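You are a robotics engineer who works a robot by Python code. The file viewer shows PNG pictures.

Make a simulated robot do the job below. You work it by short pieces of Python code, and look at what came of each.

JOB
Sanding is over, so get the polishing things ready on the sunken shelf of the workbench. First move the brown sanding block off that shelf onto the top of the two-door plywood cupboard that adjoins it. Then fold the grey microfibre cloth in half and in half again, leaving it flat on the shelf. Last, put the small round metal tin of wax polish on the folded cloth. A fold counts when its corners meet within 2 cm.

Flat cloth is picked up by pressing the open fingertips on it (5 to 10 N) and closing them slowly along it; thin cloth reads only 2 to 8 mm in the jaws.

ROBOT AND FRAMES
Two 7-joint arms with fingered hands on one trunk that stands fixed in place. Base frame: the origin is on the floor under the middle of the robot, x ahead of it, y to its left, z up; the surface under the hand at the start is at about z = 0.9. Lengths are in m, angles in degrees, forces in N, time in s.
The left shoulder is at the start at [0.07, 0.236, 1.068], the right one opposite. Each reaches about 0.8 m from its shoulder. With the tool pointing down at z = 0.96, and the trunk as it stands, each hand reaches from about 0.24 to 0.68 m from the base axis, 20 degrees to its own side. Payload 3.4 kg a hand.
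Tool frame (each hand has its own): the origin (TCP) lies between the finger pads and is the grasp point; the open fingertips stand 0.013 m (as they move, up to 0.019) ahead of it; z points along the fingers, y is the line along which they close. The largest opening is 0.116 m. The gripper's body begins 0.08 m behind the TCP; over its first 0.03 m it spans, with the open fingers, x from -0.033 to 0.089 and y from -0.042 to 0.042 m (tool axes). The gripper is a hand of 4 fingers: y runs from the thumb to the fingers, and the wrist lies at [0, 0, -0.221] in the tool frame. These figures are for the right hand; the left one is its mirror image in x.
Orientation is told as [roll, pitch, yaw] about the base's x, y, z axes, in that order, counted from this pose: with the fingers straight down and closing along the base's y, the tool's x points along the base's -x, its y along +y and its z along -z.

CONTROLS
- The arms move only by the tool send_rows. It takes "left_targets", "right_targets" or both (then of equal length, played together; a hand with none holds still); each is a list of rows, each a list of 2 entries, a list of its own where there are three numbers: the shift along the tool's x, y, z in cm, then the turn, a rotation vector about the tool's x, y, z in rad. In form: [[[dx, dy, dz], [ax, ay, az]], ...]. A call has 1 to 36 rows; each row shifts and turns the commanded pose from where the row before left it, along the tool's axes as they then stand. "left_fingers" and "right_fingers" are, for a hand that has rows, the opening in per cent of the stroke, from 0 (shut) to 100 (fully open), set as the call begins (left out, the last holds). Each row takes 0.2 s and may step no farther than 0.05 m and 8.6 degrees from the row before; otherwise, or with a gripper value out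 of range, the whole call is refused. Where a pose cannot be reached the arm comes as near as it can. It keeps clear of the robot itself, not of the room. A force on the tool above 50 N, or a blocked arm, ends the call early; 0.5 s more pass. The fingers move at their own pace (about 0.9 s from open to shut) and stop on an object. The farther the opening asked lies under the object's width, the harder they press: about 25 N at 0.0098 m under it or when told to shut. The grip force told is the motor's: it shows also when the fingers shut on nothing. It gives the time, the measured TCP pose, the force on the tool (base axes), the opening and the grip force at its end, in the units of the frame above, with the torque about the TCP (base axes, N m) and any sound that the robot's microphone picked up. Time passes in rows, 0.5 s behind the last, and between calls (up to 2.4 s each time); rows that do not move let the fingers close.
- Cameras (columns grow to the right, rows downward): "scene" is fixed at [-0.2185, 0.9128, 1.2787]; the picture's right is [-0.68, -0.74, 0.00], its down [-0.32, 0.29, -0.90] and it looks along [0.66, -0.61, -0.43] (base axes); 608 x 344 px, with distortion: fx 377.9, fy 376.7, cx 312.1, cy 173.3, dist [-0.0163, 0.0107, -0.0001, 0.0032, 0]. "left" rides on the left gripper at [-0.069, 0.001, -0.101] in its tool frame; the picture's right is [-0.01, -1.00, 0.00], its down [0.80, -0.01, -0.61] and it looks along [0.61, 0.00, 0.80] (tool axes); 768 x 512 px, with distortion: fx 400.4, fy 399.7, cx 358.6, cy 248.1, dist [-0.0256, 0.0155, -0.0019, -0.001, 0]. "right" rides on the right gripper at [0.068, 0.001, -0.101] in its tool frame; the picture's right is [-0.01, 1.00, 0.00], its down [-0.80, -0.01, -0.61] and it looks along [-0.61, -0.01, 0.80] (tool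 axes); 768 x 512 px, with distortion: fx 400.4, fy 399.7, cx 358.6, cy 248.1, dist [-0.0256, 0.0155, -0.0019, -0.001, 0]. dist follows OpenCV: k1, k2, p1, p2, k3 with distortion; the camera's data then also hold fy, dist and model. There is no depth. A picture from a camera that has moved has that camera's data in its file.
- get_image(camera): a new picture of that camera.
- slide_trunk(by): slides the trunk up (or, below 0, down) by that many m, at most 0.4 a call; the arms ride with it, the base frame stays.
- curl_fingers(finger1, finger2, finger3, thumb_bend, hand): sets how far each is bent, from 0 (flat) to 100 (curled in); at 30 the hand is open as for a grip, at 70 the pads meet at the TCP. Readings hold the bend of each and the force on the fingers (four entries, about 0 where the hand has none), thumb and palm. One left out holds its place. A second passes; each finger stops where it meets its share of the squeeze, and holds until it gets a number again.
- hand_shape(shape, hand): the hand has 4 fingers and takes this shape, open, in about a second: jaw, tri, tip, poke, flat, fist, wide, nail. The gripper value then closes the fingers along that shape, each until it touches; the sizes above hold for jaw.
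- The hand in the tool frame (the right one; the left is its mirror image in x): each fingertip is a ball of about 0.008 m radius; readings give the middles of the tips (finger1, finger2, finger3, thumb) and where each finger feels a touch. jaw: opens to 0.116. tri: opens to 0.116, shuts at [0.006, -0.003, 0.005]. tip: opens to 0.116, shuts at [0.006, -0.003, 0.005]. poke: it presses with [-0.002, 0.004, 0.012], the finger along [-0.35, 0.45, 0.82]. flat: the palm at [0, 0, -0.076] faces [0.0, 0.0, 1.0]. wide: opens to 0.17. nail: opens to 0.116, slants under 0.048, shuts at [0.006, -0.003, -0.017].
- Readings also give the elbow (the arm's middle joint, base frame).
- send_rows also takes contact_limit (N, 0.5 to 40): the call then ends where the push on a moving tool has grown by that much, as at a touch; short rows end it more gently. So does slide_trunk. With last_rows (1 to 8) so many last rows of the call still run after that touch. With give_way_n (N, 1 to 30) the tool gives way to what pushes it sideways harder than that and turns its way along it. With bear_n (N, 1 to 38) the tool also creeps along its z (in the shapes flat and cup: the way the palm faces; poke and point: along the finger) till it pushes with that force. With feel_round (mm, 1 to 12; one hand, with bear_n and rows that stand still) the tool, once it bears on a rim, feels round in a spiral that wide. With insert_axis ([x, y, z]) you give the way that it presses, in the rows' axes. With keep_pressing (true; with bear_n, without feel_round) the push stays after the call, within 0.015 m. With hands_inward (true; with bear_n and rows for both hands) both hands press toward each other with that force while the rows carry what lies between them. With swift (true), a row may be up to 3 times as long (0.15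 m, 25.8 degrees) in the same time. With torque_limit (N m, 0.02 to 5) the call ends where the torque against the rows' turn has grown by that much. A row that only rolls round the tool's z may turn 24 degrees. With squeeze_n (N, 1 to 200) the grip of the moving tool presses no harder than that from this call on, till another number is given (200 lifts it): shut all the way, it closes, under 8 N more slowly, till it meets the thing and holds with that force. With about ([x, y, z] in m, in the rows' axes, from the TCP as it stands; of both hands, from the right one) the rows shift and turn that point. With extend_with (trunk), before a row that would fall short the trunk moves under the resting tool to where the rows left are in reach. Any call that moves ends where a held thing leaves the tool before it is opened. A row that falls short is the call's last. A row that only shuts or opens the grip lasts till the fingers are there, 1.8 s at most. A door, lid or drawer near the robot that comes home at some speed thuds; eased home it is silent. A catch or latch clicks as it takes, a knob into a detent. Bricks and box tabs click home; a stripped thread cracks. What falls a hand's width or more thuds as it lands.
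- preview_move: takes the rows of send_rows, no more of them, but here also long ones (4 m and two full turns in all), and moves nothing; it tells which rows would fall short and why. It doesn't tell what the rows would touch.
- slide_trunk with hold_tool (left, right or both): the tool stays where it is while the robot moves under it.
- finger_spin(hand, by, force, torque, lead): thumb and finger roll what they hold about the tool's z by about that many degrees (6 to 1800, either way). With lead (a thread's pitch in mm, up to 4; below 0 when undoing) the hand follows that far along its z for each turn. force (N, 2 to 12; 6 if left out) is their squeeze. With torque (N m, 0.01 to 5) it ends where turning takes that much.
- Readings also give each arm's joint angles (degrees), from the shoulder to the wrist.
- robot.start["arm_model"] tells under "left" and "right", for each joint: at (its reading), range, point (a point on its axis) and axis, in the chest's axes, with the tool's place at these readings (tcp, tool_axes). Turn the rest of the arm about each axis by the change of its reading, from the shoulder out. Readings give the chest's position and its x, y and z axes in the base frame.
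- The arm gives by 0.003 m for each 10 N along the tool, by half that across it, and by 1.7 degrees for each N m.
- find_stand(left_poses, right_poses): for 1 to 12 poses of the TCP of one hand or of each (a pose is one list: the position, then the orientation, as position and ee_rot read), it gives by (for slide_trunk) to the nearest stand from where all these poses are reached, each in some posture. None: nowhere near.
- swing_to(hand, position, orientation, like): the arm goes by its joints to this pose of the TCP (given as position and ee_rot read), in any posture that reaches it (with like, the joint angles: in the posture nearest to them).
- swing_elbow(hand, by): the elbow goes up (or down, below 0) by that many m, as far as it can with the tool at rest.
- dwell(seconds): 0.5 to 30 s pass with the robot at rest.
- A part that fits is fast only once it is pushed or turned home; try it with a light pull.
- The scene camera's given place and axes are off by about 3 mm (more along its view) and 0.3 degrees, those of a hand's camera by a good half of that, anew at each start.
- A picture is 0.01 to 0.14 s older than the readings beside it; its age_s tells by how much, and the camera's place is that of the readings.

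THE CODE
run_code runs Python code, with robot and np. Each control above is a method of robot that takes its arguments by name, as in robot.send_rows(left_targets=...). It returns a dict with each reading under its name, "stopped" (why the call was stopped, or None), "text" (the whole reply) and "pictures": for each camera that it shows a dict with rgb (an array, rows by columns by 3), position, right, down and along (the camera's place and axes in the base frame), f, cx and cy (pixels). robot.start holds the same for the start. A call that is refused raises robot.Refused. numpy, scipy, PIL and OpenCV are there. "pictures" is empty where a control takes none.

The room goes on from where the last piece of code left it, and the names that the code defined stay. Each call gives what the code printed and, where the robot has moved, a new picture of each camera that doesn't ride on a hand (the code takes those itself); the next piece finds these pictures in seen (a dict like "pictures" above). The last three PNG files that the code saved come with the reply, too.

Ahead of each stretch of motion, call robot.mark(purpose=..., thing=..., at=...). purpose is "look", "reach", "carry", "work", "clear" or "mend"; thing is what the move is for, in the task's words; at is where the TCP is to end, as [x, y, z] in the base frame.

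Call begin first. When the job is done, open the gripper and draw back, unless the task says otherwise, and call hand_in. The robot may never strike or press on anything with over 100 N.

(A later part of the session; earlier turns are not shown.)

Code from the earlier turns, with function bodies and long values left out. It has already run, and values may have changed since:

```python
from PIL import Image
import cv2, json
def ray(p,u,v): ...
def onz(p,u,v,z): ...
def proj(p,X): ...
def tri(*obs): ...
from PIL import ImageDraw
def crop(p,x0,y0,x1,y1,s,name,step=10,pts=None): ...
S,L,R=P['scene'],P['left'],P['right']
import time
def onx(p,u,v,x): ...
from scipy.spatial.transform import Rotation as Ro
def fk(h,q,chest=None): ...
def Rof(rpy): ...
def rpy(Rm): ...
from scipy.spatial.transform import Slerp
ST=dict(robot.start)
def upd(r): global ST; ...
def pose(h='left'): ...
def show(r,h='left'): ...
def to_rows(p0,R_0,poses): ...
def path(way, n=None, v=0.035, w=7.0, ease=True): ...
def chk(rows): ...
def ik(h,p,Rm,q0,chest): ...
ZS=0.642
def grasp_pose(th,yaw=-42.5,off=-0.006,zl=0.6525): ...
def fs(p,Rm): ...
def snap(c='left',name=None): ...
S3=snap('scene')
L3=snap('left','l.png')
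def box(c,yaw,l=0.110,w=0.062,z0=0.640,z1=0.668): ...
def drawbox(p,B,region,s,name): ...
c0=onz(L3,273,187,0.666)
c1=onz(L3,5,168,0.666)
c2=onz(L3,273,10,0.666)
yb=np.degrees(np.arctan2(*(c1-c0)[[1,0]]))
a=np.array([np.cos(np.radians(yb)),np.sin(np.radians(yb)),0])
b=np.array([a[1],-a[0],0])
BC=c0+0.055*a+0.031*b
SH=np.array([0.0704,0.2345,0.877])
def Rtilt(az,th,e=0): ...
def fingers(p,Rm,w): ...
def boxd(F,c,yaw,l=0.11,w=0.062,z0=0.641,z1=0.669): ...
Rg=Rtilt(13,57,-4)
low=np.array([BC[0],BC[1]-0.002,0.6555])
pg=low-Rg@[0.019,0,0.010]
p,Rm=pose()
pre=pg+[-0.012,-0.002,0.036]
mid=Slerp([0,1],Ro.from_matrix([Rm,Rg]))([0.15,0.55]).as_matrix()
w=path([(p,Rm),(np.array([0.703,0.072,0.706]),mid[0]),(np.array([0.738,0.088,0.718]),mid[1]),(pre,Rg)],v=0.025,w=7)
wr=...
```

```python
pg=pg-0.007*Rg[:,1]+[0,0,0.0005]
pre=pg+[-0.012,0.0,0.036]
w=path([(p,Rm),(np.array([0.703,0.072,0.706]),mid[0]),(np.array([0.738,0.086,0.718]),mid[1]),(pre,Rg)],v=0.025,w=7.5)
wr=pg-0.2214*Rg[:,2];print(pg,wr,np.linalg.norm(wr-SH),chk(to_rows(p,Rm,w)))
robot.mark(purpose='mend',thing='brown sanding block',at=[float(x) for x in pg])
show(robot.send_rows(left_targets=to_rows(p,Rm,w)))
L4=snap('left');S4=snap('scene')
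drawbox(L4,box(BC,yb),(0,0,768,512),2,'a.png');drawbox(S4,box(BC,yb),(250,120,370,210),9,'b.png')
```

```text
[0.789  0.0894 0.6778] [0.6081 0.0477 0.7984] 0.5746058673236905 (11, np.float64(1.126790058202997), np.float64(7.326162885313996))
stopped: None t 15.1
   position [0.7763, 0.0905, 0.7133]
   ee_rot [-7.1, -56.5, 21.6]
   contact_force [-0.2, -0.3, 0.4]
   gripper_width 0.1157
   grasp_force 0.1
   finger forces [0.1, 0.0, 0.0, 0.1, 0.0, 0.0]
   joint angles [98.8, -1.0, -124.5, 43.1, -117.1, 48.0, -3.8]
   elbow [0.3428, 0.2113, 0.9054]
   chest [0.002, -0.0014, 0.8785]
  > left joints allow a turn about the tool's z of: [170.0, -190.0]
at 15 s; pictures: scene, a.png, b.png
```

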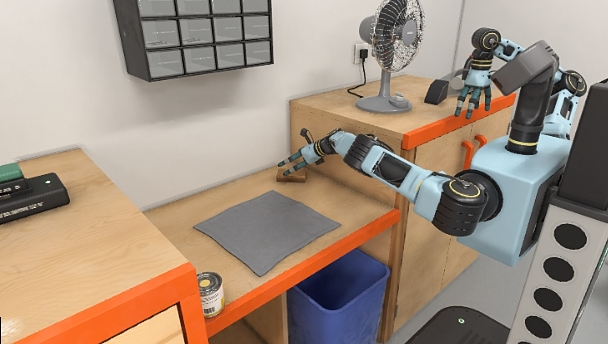

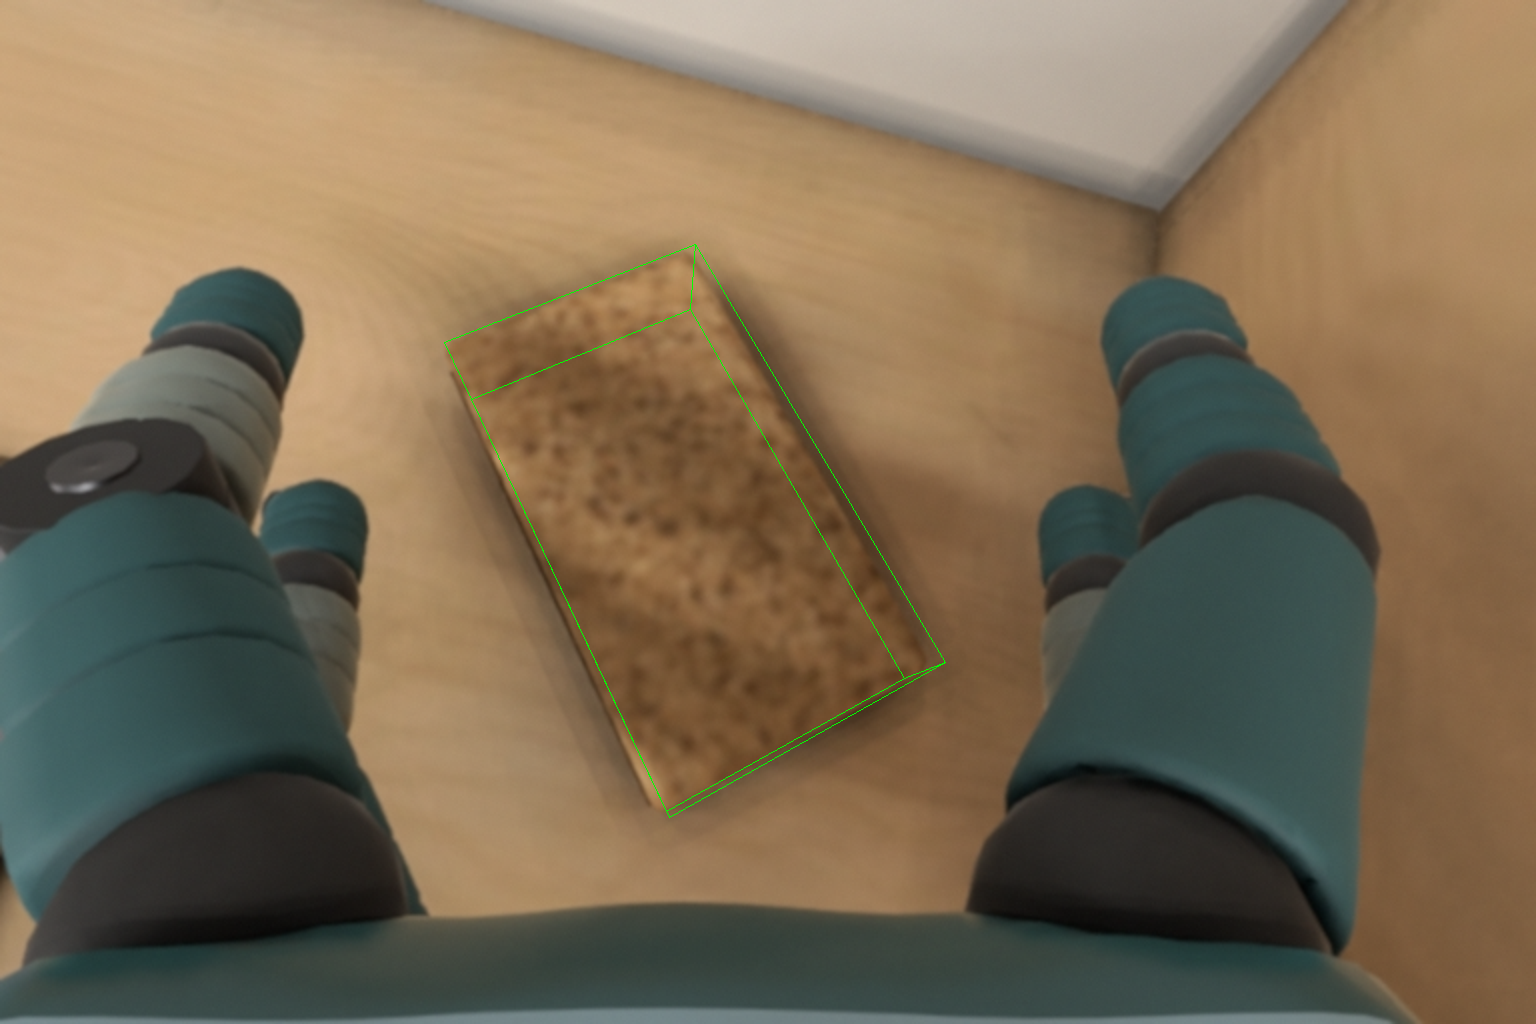

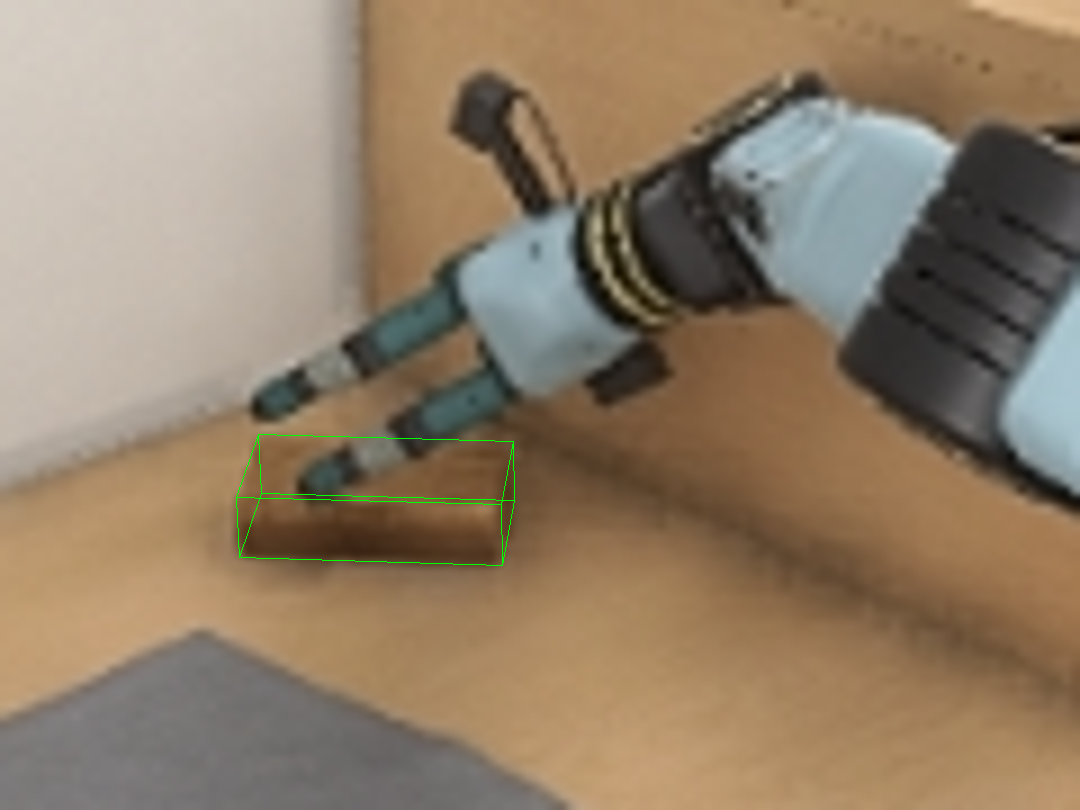

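```python
p,Rm=pose()
pg2=pg+[-0.001,0.001,0]
w=path([(p,Rm),(pg2,Rg)],n=8)
robot.mark(purpose='reach',thing='brown sanding block',at=[float(x) for x in pg2])
r=robot.send_rows(left_targets=to_rows(p,Rm,w),contact_limit=4);show(r)
Z=[[0,0,0],[0,0,0]]
if r['stopped'] is None:
    show(robot.send_rows(left_targets=[Z],left_fingers=35,squeeze_n=15))
    print(ST['left_fingertips'],ST['left_bend'])
L5=snap('left','l.png');S5=snap('scene');crop(S5,250,120,370,210,9,'b.png')
```

```text
stopped: None t 17.4
   position [0.7901, 0.0919, 0.6768]
   ee_rot [-7.4, -57.0, 21.8]
   contact_force [0.9, 0.5, -0.5]
   gripper_width 0.1157
   grasp_force 0.0
   finger forces [0.0, 0.0, 0.0, 0.0, 0.1, 0.1]
   joint angles [90.3, -7.0, -124.6, 28.0, -116.8, 43.0, -8.2]
   elbow [0.3358, 0.1785, 0.8662]
   chest [0.002, -0.0015, 0.8785]
  > left joints allow a turn about the tool's z of: [160.0, -180.0]
stopped: None t 20.0
   position [0.7898, 0.0916, 0.6769]
   ee_rot [-7.3, -57.0, 21.8]
   contact_force [0.3, 0.2, -0.4]
   gripper_width 0.0466
   grasp_force 0.1
   finger forces [0.0, 8.3, 8.3, 0.1, 0.0, 0.0]
   joint angles [90.3, -7.1, -124.6, 27.9, -116.7, 43.1, -8.3]
   elbow [0.3358, 0.1785, 0.8662]
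   chest [0.0019, -0.0015, 0.8785]
  > left joints allow a turn about the tool's z of: [160.0, -180.0]
[[-0.0192, 0.027, 0.0051], [0.0195, 0.0374, 0.006], [0.0187, -0.0373, 0.0041], [-0.0187, -0.0284, 0.0047]] [57.0, 49.0, 50.0, 56.0]
at 20 s; pictures: scene, l.png, b.png
```

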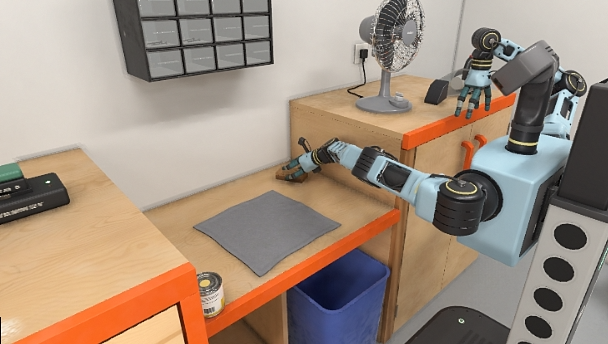

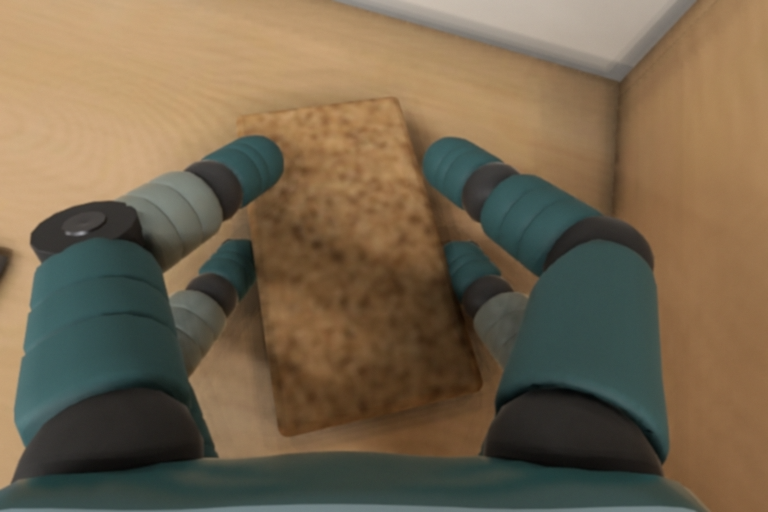

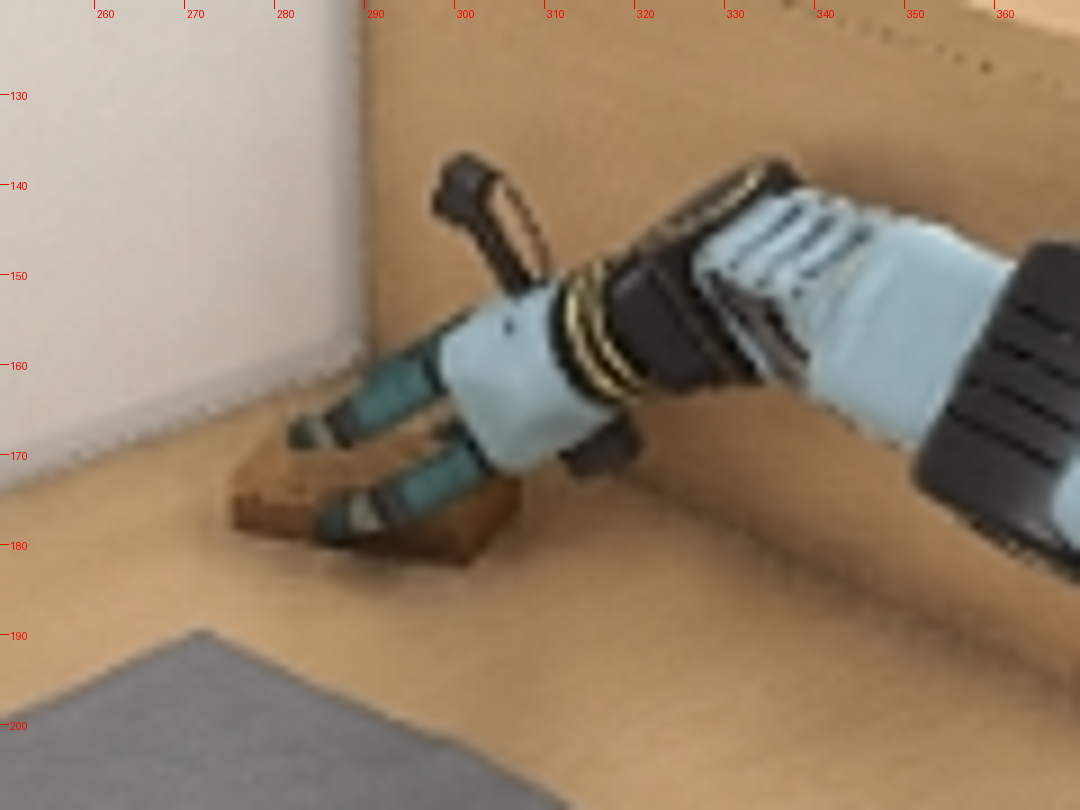

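```python
def Rz(a): return Ro.from_euler('z',a,degrees=True).as_matrix()
p,Rm=pose(); Rgrip=Rm.copy(); zgrip=p[2]
Rp=Rz(-45)@Rm
cen=Rp@np.array([0.019,0,0.006])
pp=np.array([0.445,-0.092,0])-cen; pp[2]=zgrip+0.258
way=[(p,Rm),(p+[-0.012,0.003,0.04],Rz(-2)@Rm),(np.array([0.66,0.095,0.85]),Rz(-20)@Rm),(np.array([0.54,0.06,0.965]),Rz(-35)@Rm),(np.array([0.465,-0.04,0.985]),Rz(-43)@Rm),(pp+[0,0,0.016],Rp)]
w=path(way,v=0.034)
q=np.array(ST['left_joint angles']);CH=np.array(ST['chest position'])
for a_,b_ in w:
    q,e=ik('left',a_,b_,q,CH);c=fk('left',q,CH)[2]
    print(a_.round(3),q.round(0),round(e,1),c[3].round(2),c[5].round(2))
rows=to_rows(p,Rm,w);print(chk(rows))
print(robot.preview_move(left_targets=rows)['text'])
```

```text
[0.785 0.093 0.695] [  94.   -3. -125.   35. -117.   44.   -7.] 0.0 [0.34 0.19 0.88] [0.6  0.05 0.81]
[0.779 0.095 0.715] [  99.    0. -125.   44. -118.   46.   -5.] 0.0 [0.34 0.21 0.9 ] [0.6  0.06 0.83]
[0.769 0.095 0.734] [ 103.    5. -124.   53. -118.   46.   -4.] 0.0 [0.34 0.23 0.93] [0.58 0.07 0.85]
[0.755 0.095 0.755] [ 108.    9. -124.   62. -119.   47.   -3.] 0.0 [0.33 0.25 0.95] [0.57 0.07 0.87]
[0.736 0.095 0.776] [ 112.   14. -123.   71. -119.   47.   -3.] 0.0 [0.33 0.28 0.97] [0.55 0.08 0.9 ]
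[0.715 0.095 0.798] [ 117.   19. -123.   79. -119.   47.   -4.] 0.0 [0.31 0.3  0.99] [0.53 0.09 0.92]
[0.691 0.095 0.82 ] [ 121.   23. -122.   87. -118.   48.   -6.] 0.0 [0.3  0.32 1.  ] [0.51 0.1  0.94]
[0.668 0.095 0.842] [ 125.   28. -121.   93. -116.   48.   -9.] 0.0 [0.28 0.34 1.01] [0.48 0.11 0.96]
[0.645 0.094 0.866] [ 129.   32. -120.   98. -113.   48.  -13.] 0.0 [0.27 0.36 1.02] [0.46 0.12 0.99]
[0.621 0.091 0.893] [ 133.   35. -118.  102. -108.   49.  -17.] 0.0 [0.25 0.37 1.03] [0.44 0.13 1.01]
[0.597 0.084 0.919] [ 136.   37. -115.  105. -103.   51.  -21.] 0.0 [0.24 0.38 1.04] [0.42 0.13 1.04]
[0.573 0.075 0.943] [ 139.   39. -113.  107.  -99.   52.  -25.] 0.0 [0.23 0.39 1.04] [0.4  0.13 1.06]
[0.551 0.066 0.96 ] [ 141.   40. -110.  109.  -95.   53.  -28.] 0.0 [0.22 0.39 1.05] [0.38 0.13 1.08]
[0.53  0.053 0.969] [ 143.   41. -109.  111.  -93.   54.  -29.] 0.0 [0.21 0.39 1.05] [0.36 0.13 1.09]
[0.509 0.032 0.976] [ 144.   39. -107.  113.  -91.   55.  -27.] 0.0 [0.21 0.38 1.06] [0.34 0.11 1.1 ]
[0.49  0.006 0.981] [ 145.   36. -105.  113.  -90.   55.  -25.] 0.0 [0.21 0.37 1.07] [0.32 0.09 1.1 ]
[ 0.474 -0.02   0.984] [ 146.   33. -103.  113.  -89.   55.  -23.] 0.0 [0.21 0.36 1.08] [0.31 0.07 1.1 ]
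[ 0.464 -0.042  0.985] [ 146.   29. -102.  112.  -88.   55.  -22.] 0.0 [0.22 0.34 1.08] [0.3  0.05 1.1 ]
[ 0.458 -0.061  0.978] [ 146.   26. -102.  111.  -89.   54.  -19.] 0.0 [0.22 0.33 1.09] [0.3  0.03 1.1 ]
[ 0.453 -0.078  0.964] [ 145.   23. -102.  112.  -92.   53.  -15.] 0.0 [0.22 0.32 1.09] [0.29 0.02 1.08]
[ 0.45  -0.093  0.951] [ 144.   20. -102.  112.  -94.   52.  -12.] 0.0 [0.23 0.3  1.09] [0.29 0.   1.07]
(21, np.float64(3.6556742679712313), np.float64(3.2243298815018235))
every row is in reach
left fingertips at the last pose, as now bent (base frame): [[0.477, -0.077, 0.964], [0.464, -0.061, 0.931], [0.427, -0.126, 0.937], [0.45, -0.126, 0.968]]
at 20 s; pictures: scene
```

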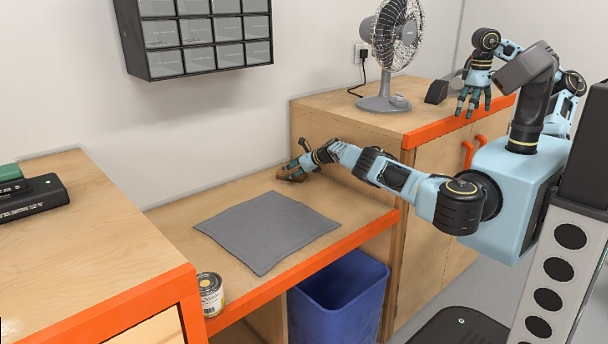

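```python
way=[(p,Rm),(p+[-0.012,0.003,0.04],Rz(-2)@Rm),(np.array([0.66,0.095,0.85]),Rz(-20)@Rm),(np.array([0.54,0.06,0.965]),Rz(-35)@Rm),(np.array([0.468,-0.035,0.99]),Rz(-43)@Rm),(pp+[0,0,0.04],Rp)]
w=path(way,v=0.034);rows=to_rows(p,Rm,w);print(chk(rows))
robot.mark(purpose='carry',thing='brown sanding block',at=[float(x) for x in pp])
show(robot.send_rows(left_targets=rows))
L6=snap('left','l.png');S6=snap('scene');crop(S6,370,50,490,150,9,'b.png');R6=snap('right','r.png')
```

```text
(21, np.float64(3.5774344927807933), np.float64(3.185668816052698))
stopped: None t 25.2
   position [0.45, -0.0958, 0.9758]
   ee_rot [-7.4, -57.0, -22.8]
   contact_force [1.3, 0.6, -1.3]
   gripper_width 0.0458
   grasp_force 0.1
   finger forces [0.0, 24.6, 24.7, 0.0, 0.1, 0.0]
   joint angles [146.7, 19.4, -101.0, 107.6, -88.5, 53.4, -16.2]
   elbow [0.2214, 0.2976, 1.0964]
   chest [0.0005, -0.0007, 0.8777]
  > left joints allow a turn about the tool's z of: [150.0, -190.0]
at 25 s; pictures: scene, l.png, b.png, r.png
```

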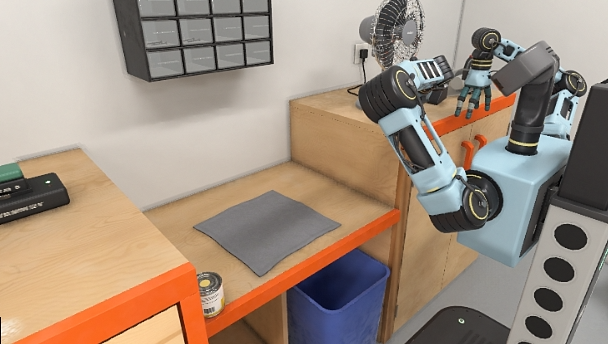

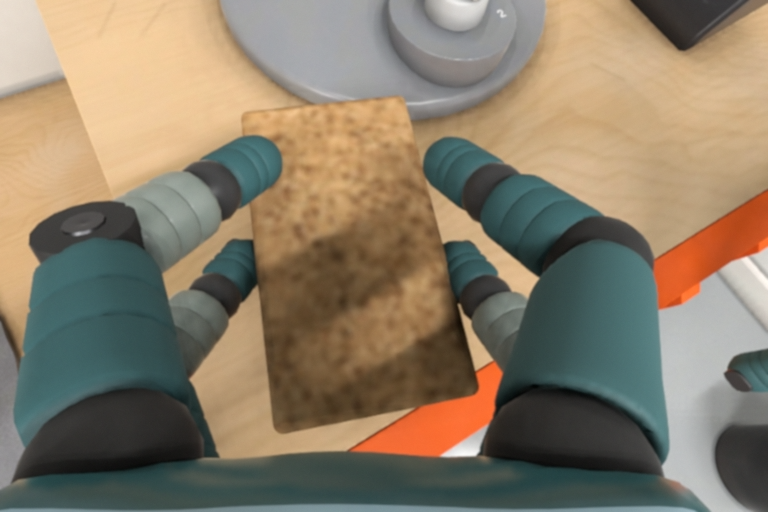

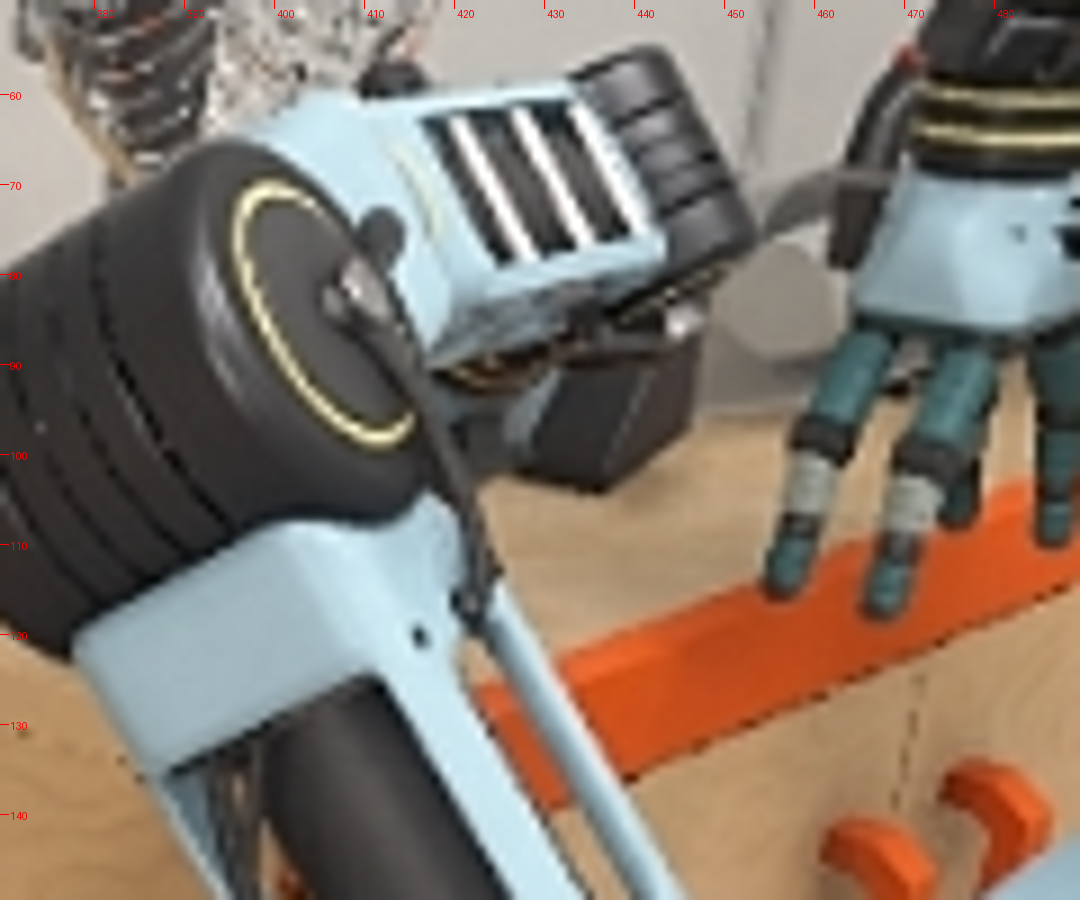

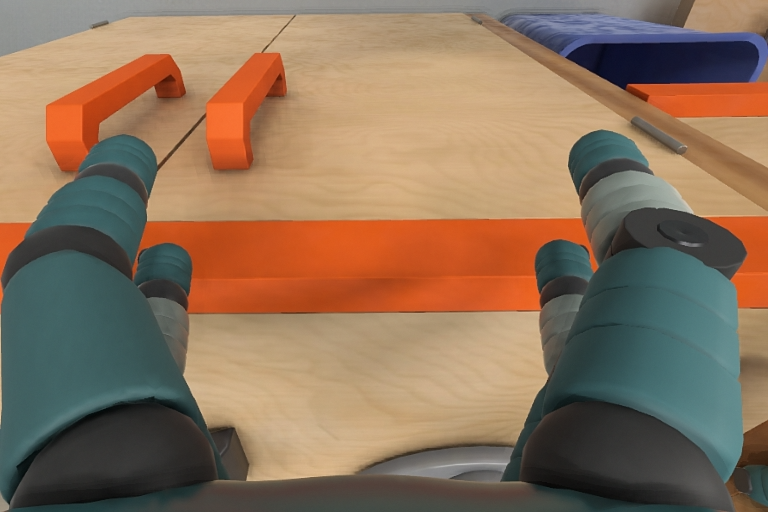

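```python
p,Rm=pose()
zs=[0.970,0.965,0.960,0.955,0.950,0.945,0.941,0.938,0.936,0.9345,0.933,0.9315,0.930,0.9285]
w=[(np.array([p[0],p[1],z]),Rm) for z in zs]
show(robot.send_rows(left_targets=to_rows(p,Rm,w),contact_limit=3))
L7=snap('left','l.png')
```

```text
stopped: stopped in row 12 (left hand): the force on the tool changed by as much as was asked; the commanded pose now lies on the row's line, as far along as the tool got t 28.1
   position [0.4508, -0.095, 0.9377]
   ee_rot [-7.2, -56.9, -23.0]
   contact_force [0.4, -1.0, 2.1]
   gripper_width 0.0453
   grasp_force 0.0
   finger forces [0.1, 24.8, 24.7, 0.1, 0.0, 0.0]
   joint angles [144.9, 19.4, -103.8, 112.9, -95.6, 51.1, -9.1]
   elbow [0.2272, 0.3015, 1.0932]
   chest [0.0004, -0.0007, 0.8777]
  > left joints allow a turn about the tool's z of: [160.0, -180.0]
  > stopped in row 12 (left hand): the force on the tool changed by as much as was asked; the commanded pose now lies on the row's line, as far along as the tool got
at 28 s; pictures: scene, l.png
```

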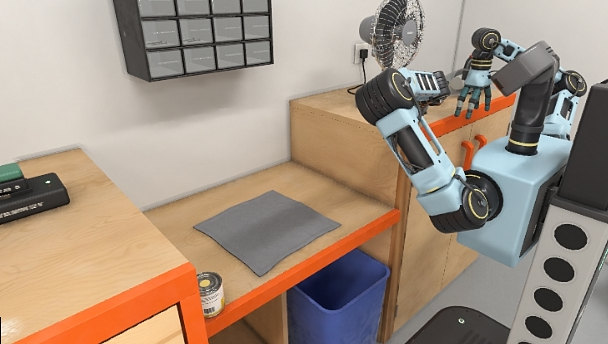

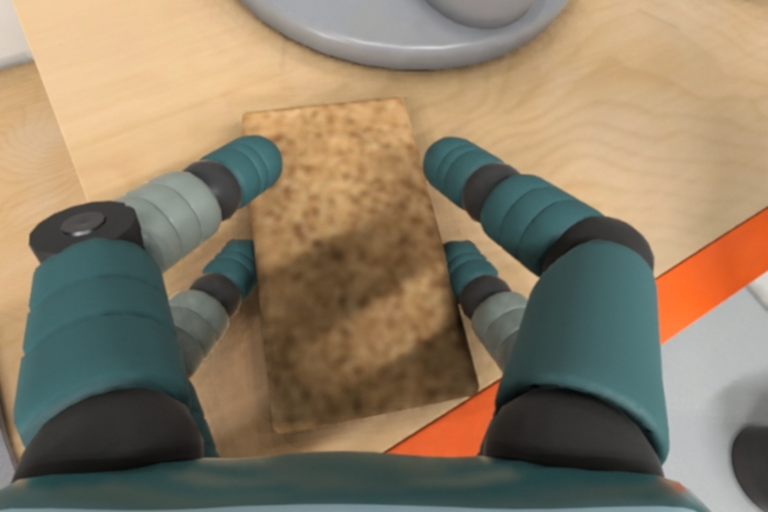

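```python
import scipy.sparse as sp
class Cloth:
    def __init__(s,N=11,Lc=0.32,ell=0.012,alt=False,rho=0.3,k=150,mu=0.6,shear=1.0):
        s.N=N;h=Lc/(N-1);s.h=h;g=np.arange(N)*h
        s.X=np.array([[a,b,0] for a in g for b in g],float);s.X0=s.X.copy();s.V=np.zeros_like(s.X);n=N*N
        T=[]
        for i in range(N-1):
            for j in range(N-1):
                a,b,c,d=i*N+j,(i+1)*N+j,(i+1)*N+j+1,i*N+j+1
                T+= [(a,b,d),(b,c,d)] if (alt and (i+j)%2) else [(a,b,c),(a,c,d)]
        s.T=np.array(T);E={}
        for t in T:
            for u in range(3): E.setdefault(tuple(sorted((t[u],t[(u+1)%3]))),[]).append(t[(u+2)%3])
        e=np.array(list(E));m=len(e)
        s.D=sp.csr_matrix((np.r_[np.ones(m),-np.ones(m)],(np.r_[np.arange(m),np.arange(m)],np.r_[e[:,1],e[:,0]])),shape=(m,n));s.DT=s.D.T.tocsr()
        s.l0=np.linalg.norm(s.D@s.X,axis=1);s.k=np.where(s.l0>1.2*h,k*shear,k)
        Q=np.zeros((n,n));cot=lambda a,b:a@b/np.linalg.norm(np.cross(a,b))
        for (a,b),o in E.items():
            if len(o)==2:
                x0,x1,x2,x3=s.X[[a,b,o[0],o[1]]];e0,e1,e2,e3,e4=x1-x0,x2-x0,x3-x0,x2-x1,x3-x1
                c1,c2,c3,c4=cot(e0,e1),cot(e0,e2),cot(-e0,e3),cot(-e0,e4)
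                K=np.array([c3+c4,c1+c2,-c1-c3,-c2-c4]);ix=[a,b,*o];Q[np.ix_(ix,ix)]+=np.outer(K,K)/(h*h)
        s.Q=sp.csr_matrix(Q*rho*9.81*ell**3);s.m=rho*Lc*Lc/n;s.mu=mu;s.dt=0.9*np.sqrt(s.m/(6*k));s.k0=k
    def run(s,T,idx=None,f=None):
        dt=s.dt;X,V=s.X,s.V;c=0.15*np.sqrt(s.k0*s.m)
        for i in range(int(T/dt)):
            d=s.D@X;l=np.sqrt((d*d).sum(1));u=d/l[:,None]
            F=-(s.DT@(u*(s.k*(l-s.l0)+c*((s.D@V)*u).sum(1))[:,None]))-s.Q@X
            V+=F*(dt/s.m);V[:,2]-=9.81*dt;V*=1-4*dt
            jn=np.maximum(0,-X[:,2]/dt-V[:,2]);V[:,2]+=jn
            vt=np.sqrt(V[:,0]**2+V[:,1]**2)+1e-12;V[:,:2]*=np.maximum(0,1-s.mu*jn/vt)[:,None]
            if idx is not None: V[idx]=(f(min(1,(i+1)*dt/T))-X[idx])/dt
            X+=V*dt
    def move(s,idx,delta,H,T=2.5,zend=0.012,shape='ell'):
        P0=s.X[idx].copy();delta=np.array([*delta,0])
        def f(t):
            t=3*t*t-2*t**3
            if shape=='ell': a=(1-np.cos(np.pi*t))/2;z=H*np.sin(np.pi*t)
            elif shape=='tri': a=t;z=H*(1-abs(2*t-1))
            else: a=t;z=H*np.sin(np.pi*t)
            return P0+delta*a+[0,0,z+zend*t]
        s.run(T,idx,f);s.run(0.5)
t0=time.time()
for N in [9,13]:
  for ell in [0.008,0.018,0.03]:
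    out=[]
    for H,sh in [(0.06,'ell'),(0.10,'sin'),(0.15,'ell')]:
        c=Cloth(N,ell=ell,k=60);m=N//2
        idx=[m*N] if N<11 else [(m-1)*N,m*N,(m+1)*N]
        c.move(idx,[0,0.32],H,shape=sh)
        out.append([(c.X[i*N]-c.X[i*N+N-1])[:2].round(3).tolist() for i in (0,N-1)])
    print(N,ell,out,round(time.time()-t0))
```

```text
9 0.008 [[[0.002, 0.001], [-0.122, -0.151]], [[0.056, -0.114], [-0.063, -0.1]], [[0.014, -0.024], [-0.118, -0.107]]] 2
9 0.018 [[[0.001, 0.0], [-0.121, -0.153]], [[0.009, 0.002], [-0.097, -0.114]], [[0.0, 0.0], [-0.118, -0.122]]] 4
9 0.03 [[[-0.0, -0.0], [0.0, 0.0]], [[0.001, 0.0], [0.001, -0.0]], [[0.0, 0.0], [-0.119, -0.121]]] 6
13 0.008 [[[0.004, 0.001], [-0.081, -0.099]], [[0.102, -0.102], [-0.107, -0.142]], [[0.018, -0.021], [-0.09, -0.089]]] 9
13 0.018 [[[0.002, 0.0], [-0.033, -0.061]], [[0.002, -0.0], [-0.097, -0.133]], [[0.05, 0.047], [-0.113, -0.052]]] 13
13 0.03 [[[-0.001, -0.001], [-0.001, 0.0]], [[0.001, -0.0], [0.001, -0.0]], [[-0.0, 0.0], [-0.001, 0.0]]] 16
at 28 s; pictures: none, as the robot has not moved
```

```python
def draw(c,d,ox,oy,sc=420):
    X=c.X;order=np.argsort(X[c.T][:,:,2].mean(1)+1e-4*(np.cross(X[c.T[:,1]]-X[c.T[:,0]],X[c.T[:,2]]-X[c.T[:,0]])[:,2]<0))
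    for t in c.T[order]:
        nz=np.cross(X[t[1]]-X[t[0]],X[t[2]]-X[t[0]])[2]
        d.polygon([(ox+20+X[i,0]*sc,oy+20+X[i,1]*sc) for i in t],fill=(200,200,200) if nz>0 else (120,160,230),outline=(90,90,90))
    N=c.N
    for i,col in zip([0,N*(N-1),N-1,N*N-1],['red','orange','green','green']):
        x,y=ox+20+X[i,0]*sc,oy+20+X[i,1]*sc;d.ellipse([x-3,y-3,x+3,y+3],fill=col)
def midfold(c,H,sh='ell'):
    N=c.N;m=N//2;c.move([m*N],[0,0.32],H,shape=sh)
def cornerfold(c,H,first=0,sh='ell'):
    N=c.N;o=[0,N-1] if first==0 else [N-1,0]
    for i in o:
        dl=(c.X[i*N+N-1]-c.X[i*N])[:2];c.move([i*N],dl,H*min(1,np.linalg.norm(dl)/0.32+0.1),shape=sh)
cases=[(9,0.008,False),(9,0.018,False),(13,0.008,False),(13,0.018,False),(13,0.012,True),(17,0.014,False)]
strat=[('mid .025',lambda c:midfold(c,0.025)),('mid .04',lambda c:midfold(c,0.04)),('mid .06',lambda c:midfold(c,0.06)),('cor .04 a',lambda c:cornerfold(c,0.04,0)),('cor .04 b',lambda c:cornerfold(c,0.04,1)),('cor .1 a',lambda c:cornerfold(c,0.1,0)),('cor .1 b',lambda c:cornerfold(c,0.1,1))]
im=Image.new('RGB',(190*len(strat),190*len(cases)),'white');d=ImageDraw.Draw(im);t0=time.time()
for a,(N,ell,alt) in enumerate(cases):
    for b,(nm,fn) in enumerate(strat):
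        c=Cloth(N,ell=ell,alt=alt,k=40);fn(c);draw(c,d,190*b,190*a);d.text((190*b+5,190*a+3),f'{nm} N{N} l{ell} {alt}',fill='black')
im.save('a.png');print(time.time()-t0)
```

```text
44.58679795265198
at 28 s; pictures: a.png
```

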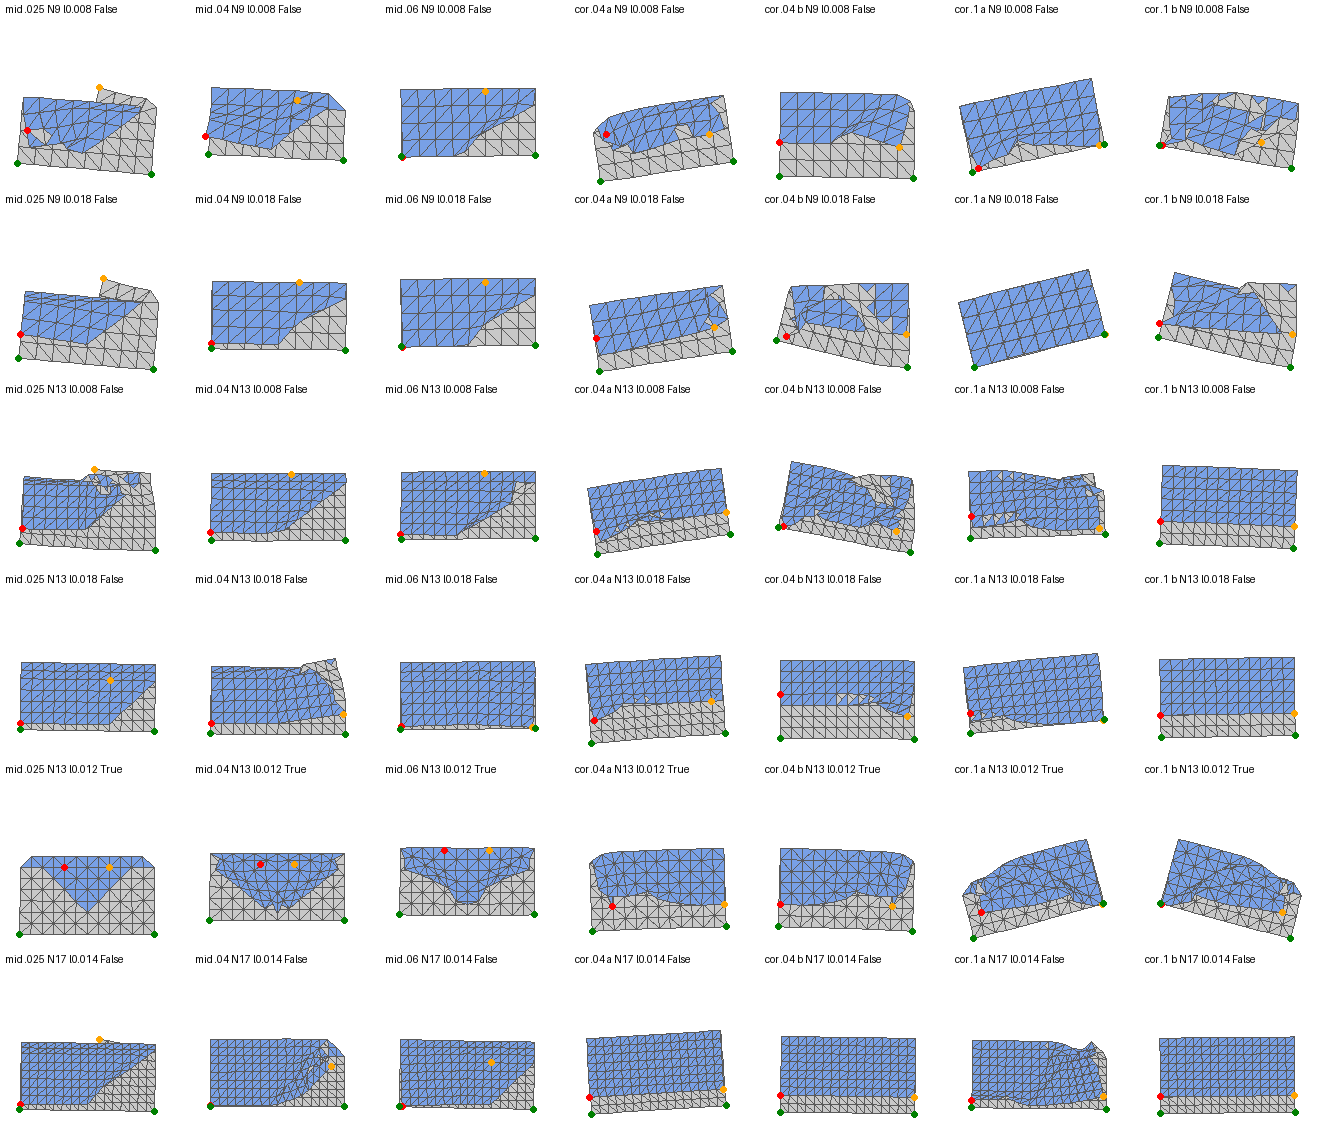

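```python
p,Rm=pose()
pe=np.array([0.575,0.45,0.775]);Re=Rof([0,-12,4])
sl=Slerp([0,1],Ro.from_matrix([Rm,Re]))
way=[(p,Rm),(p+[-0.008,0.006,0.045],Rm),(np.array([0.47,0.06,0.985]),sl(0.2).as_matrix()),(np.array([0.54,0.28,0.89]),sl(0.62).as_matrix()),(pe,Re)]
w=[(p,Rm)]*2+path(way,v=0.042)
rows=to_rows(p,Rm,w);print(chk(rows))
t=robot.preview_move(left_targets=rows)['text'];print(t);assert t.startswith('every')
robot.mark(purpose='clear',thing='brown sanding block',at=[float(x) for x in pe])
show(robot.send_rows(left_targets=rows,left_fingers=80))
L8=snap('left','l.png');S8=snap('scene');crop(S8,340,60,480,150,8,'b.png')
```

```text
(21, np.float64(4.516563753993142), np.float64(3.8008225750570257))
every row is in reach
left fingertips at the last pose, as now bent (base frame): [[0.594, 0.478, 0.772], [0.556, 0.485, 0.763], [0.561, 0.412, 0.764], [0.597, 0.422, 0.772]]
stopped: None t 34.1
   position [0.5739, 0.4496, 0.7736]
   ee_rot [-0.6, -11.8, 4.1]
   contact_force [0.2, 0.0, 0.8]
   gripper_width 0.0937
   grasp_force 0.0
   finger forces [0.1, 0.1, 0.0, 0.0, 0.1, 0.0]
   joint angles [122.8, 56.0, -121.1, 65.6, -74.2, 82.8, -80.6]
   elbow [0.2224, 0.4505, 0.9592]
   chest [0.0019, 0.0006, 0.8772]
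  > left joints allow a turn about the tool's z of: [90.0, -250.0]
at 34 s; pictures: scene, l.png, b.png
```

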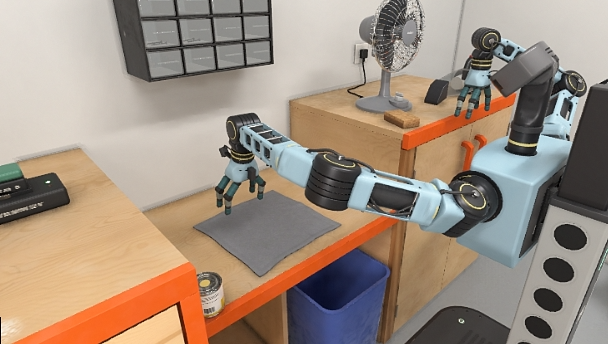

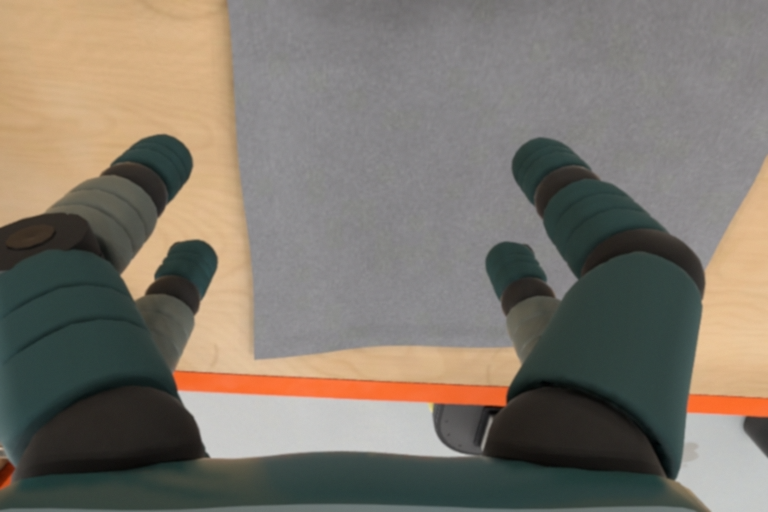

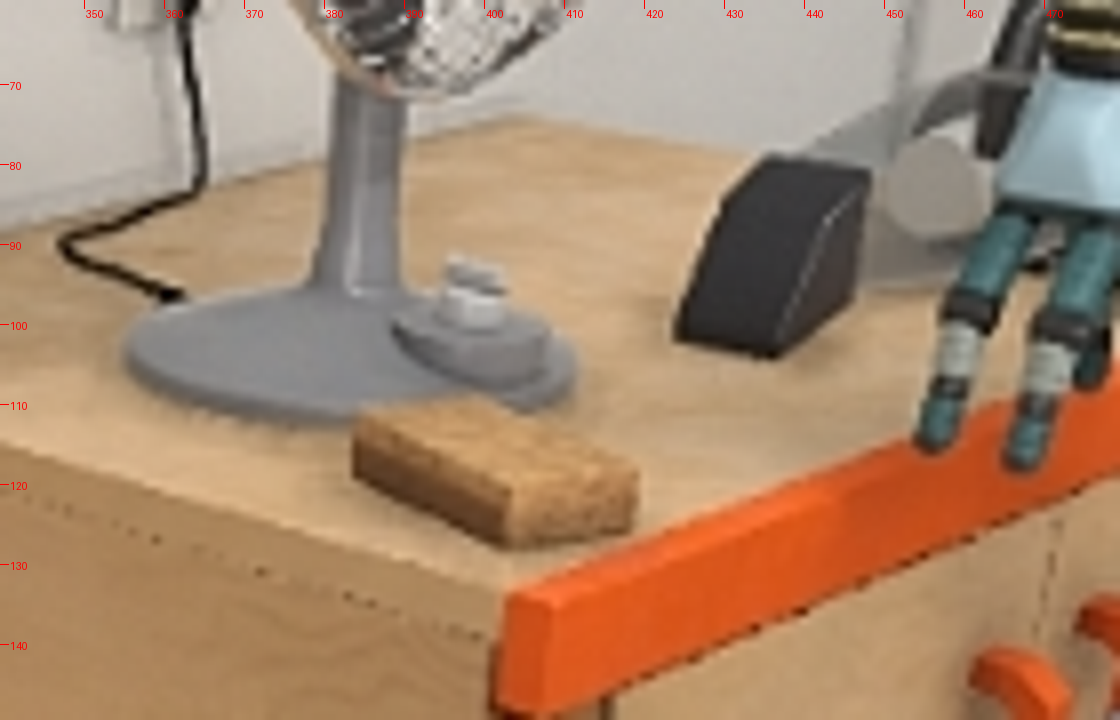

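```python
def topdown(p,z=0.644,x=(0.34,0.82),y=(0.12,0.62),s=2000,pts=(),grid=True):
    H,W=int((x[1]-x[0])*s),int((y[1]-y[0])*s)
    yy,xx=np.meshgrid(y[1]-(np.arange(W)+.5)/s,x[1]-(np.arange(H)+.5)/s)
    Xc=(np.stack([xx,yy,np.full_like(xx,z)],-1)-p['position'])@np.array([p['right'],p['down'],p['along']]).T
    zc=np.maximum(Xc[...,2],1e-3);a,b=Xc[...,0]/zc,Xc[...,1]/zc;r2=np.minimum(a*a+b*b,3);k1,k2,p1,p2,_=p['dist']
    g=1+k1*r2+k2*r2*r2
    u=p['f']*(a*g+2*p1*a*b+p2*(r2+2*a*a))+p['cx'];v=p['fy']*(b*g+p1*(r2+2*b*b)+2*p2*a*b)+p['cy']
    im=Image.fromarray(cv2.remap(p['rgb'],u.astype(np.float32),v.astype(np.float32),cv2.INTER_CUBIC));d=ImageDraw.Draw(im)
    if grid:
        for X in np.arange(np.ceil(x[0]*20)/20,x[1],0.05):
            d.text((2,(x[1]-X)*s-5),f'{X:.2f}',fill='blue')
            for Y in np.arange(np.ceil(y[0]*20)/20,y[1],0.05):
                U,V=(y[1]-Y)*s,(x[1]-X)*s;d.line([(U-3,V),(U+3,V)],fill='blue');d.line([(U,V-3),(U,V+3)],fill='blue')
        for Y in np.arange(np.ceil(y[0]*20)/20,y[1],0.05): d.text(((y[1]-Y)*s-10,2),f'{Y:.2f}',fill='blue')
    for q in pts:
        U,V=(y[1]-q[1])*s,(x[1]-q[0])*s;d.ellipse([U-4,V-4,U+4,V+4],outline='red')
    return im
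topdown(S).save('a.png');topdown(L8).save('b.png')
g=cv2.GaussianBlur(L8['rgb'].astype(np.float32).mean(2),(0,0),2.5)
Image.fromarray(np.clip((g-115)*8,0,255).astype(np.uint8)).resize((1536,1024)).save('c.png')
print([onz(L8,*uv,0.644) for uv in [(227.5,2),(233,80),(239,160),(250,260),(254.5,359)]])
```

```text
[array([0.6402, 0.5216, 0.644 ]), array([0.6028, 0.5208, 0.644 ]), array([0.5581, 0.5197, 0.644 ]), array([0.4904, 0.5157, 0.644 ]), array([0.4042, 0.5158, 0.644 ])]
at 34 s; pictures: a.png, b.png, c.png
```

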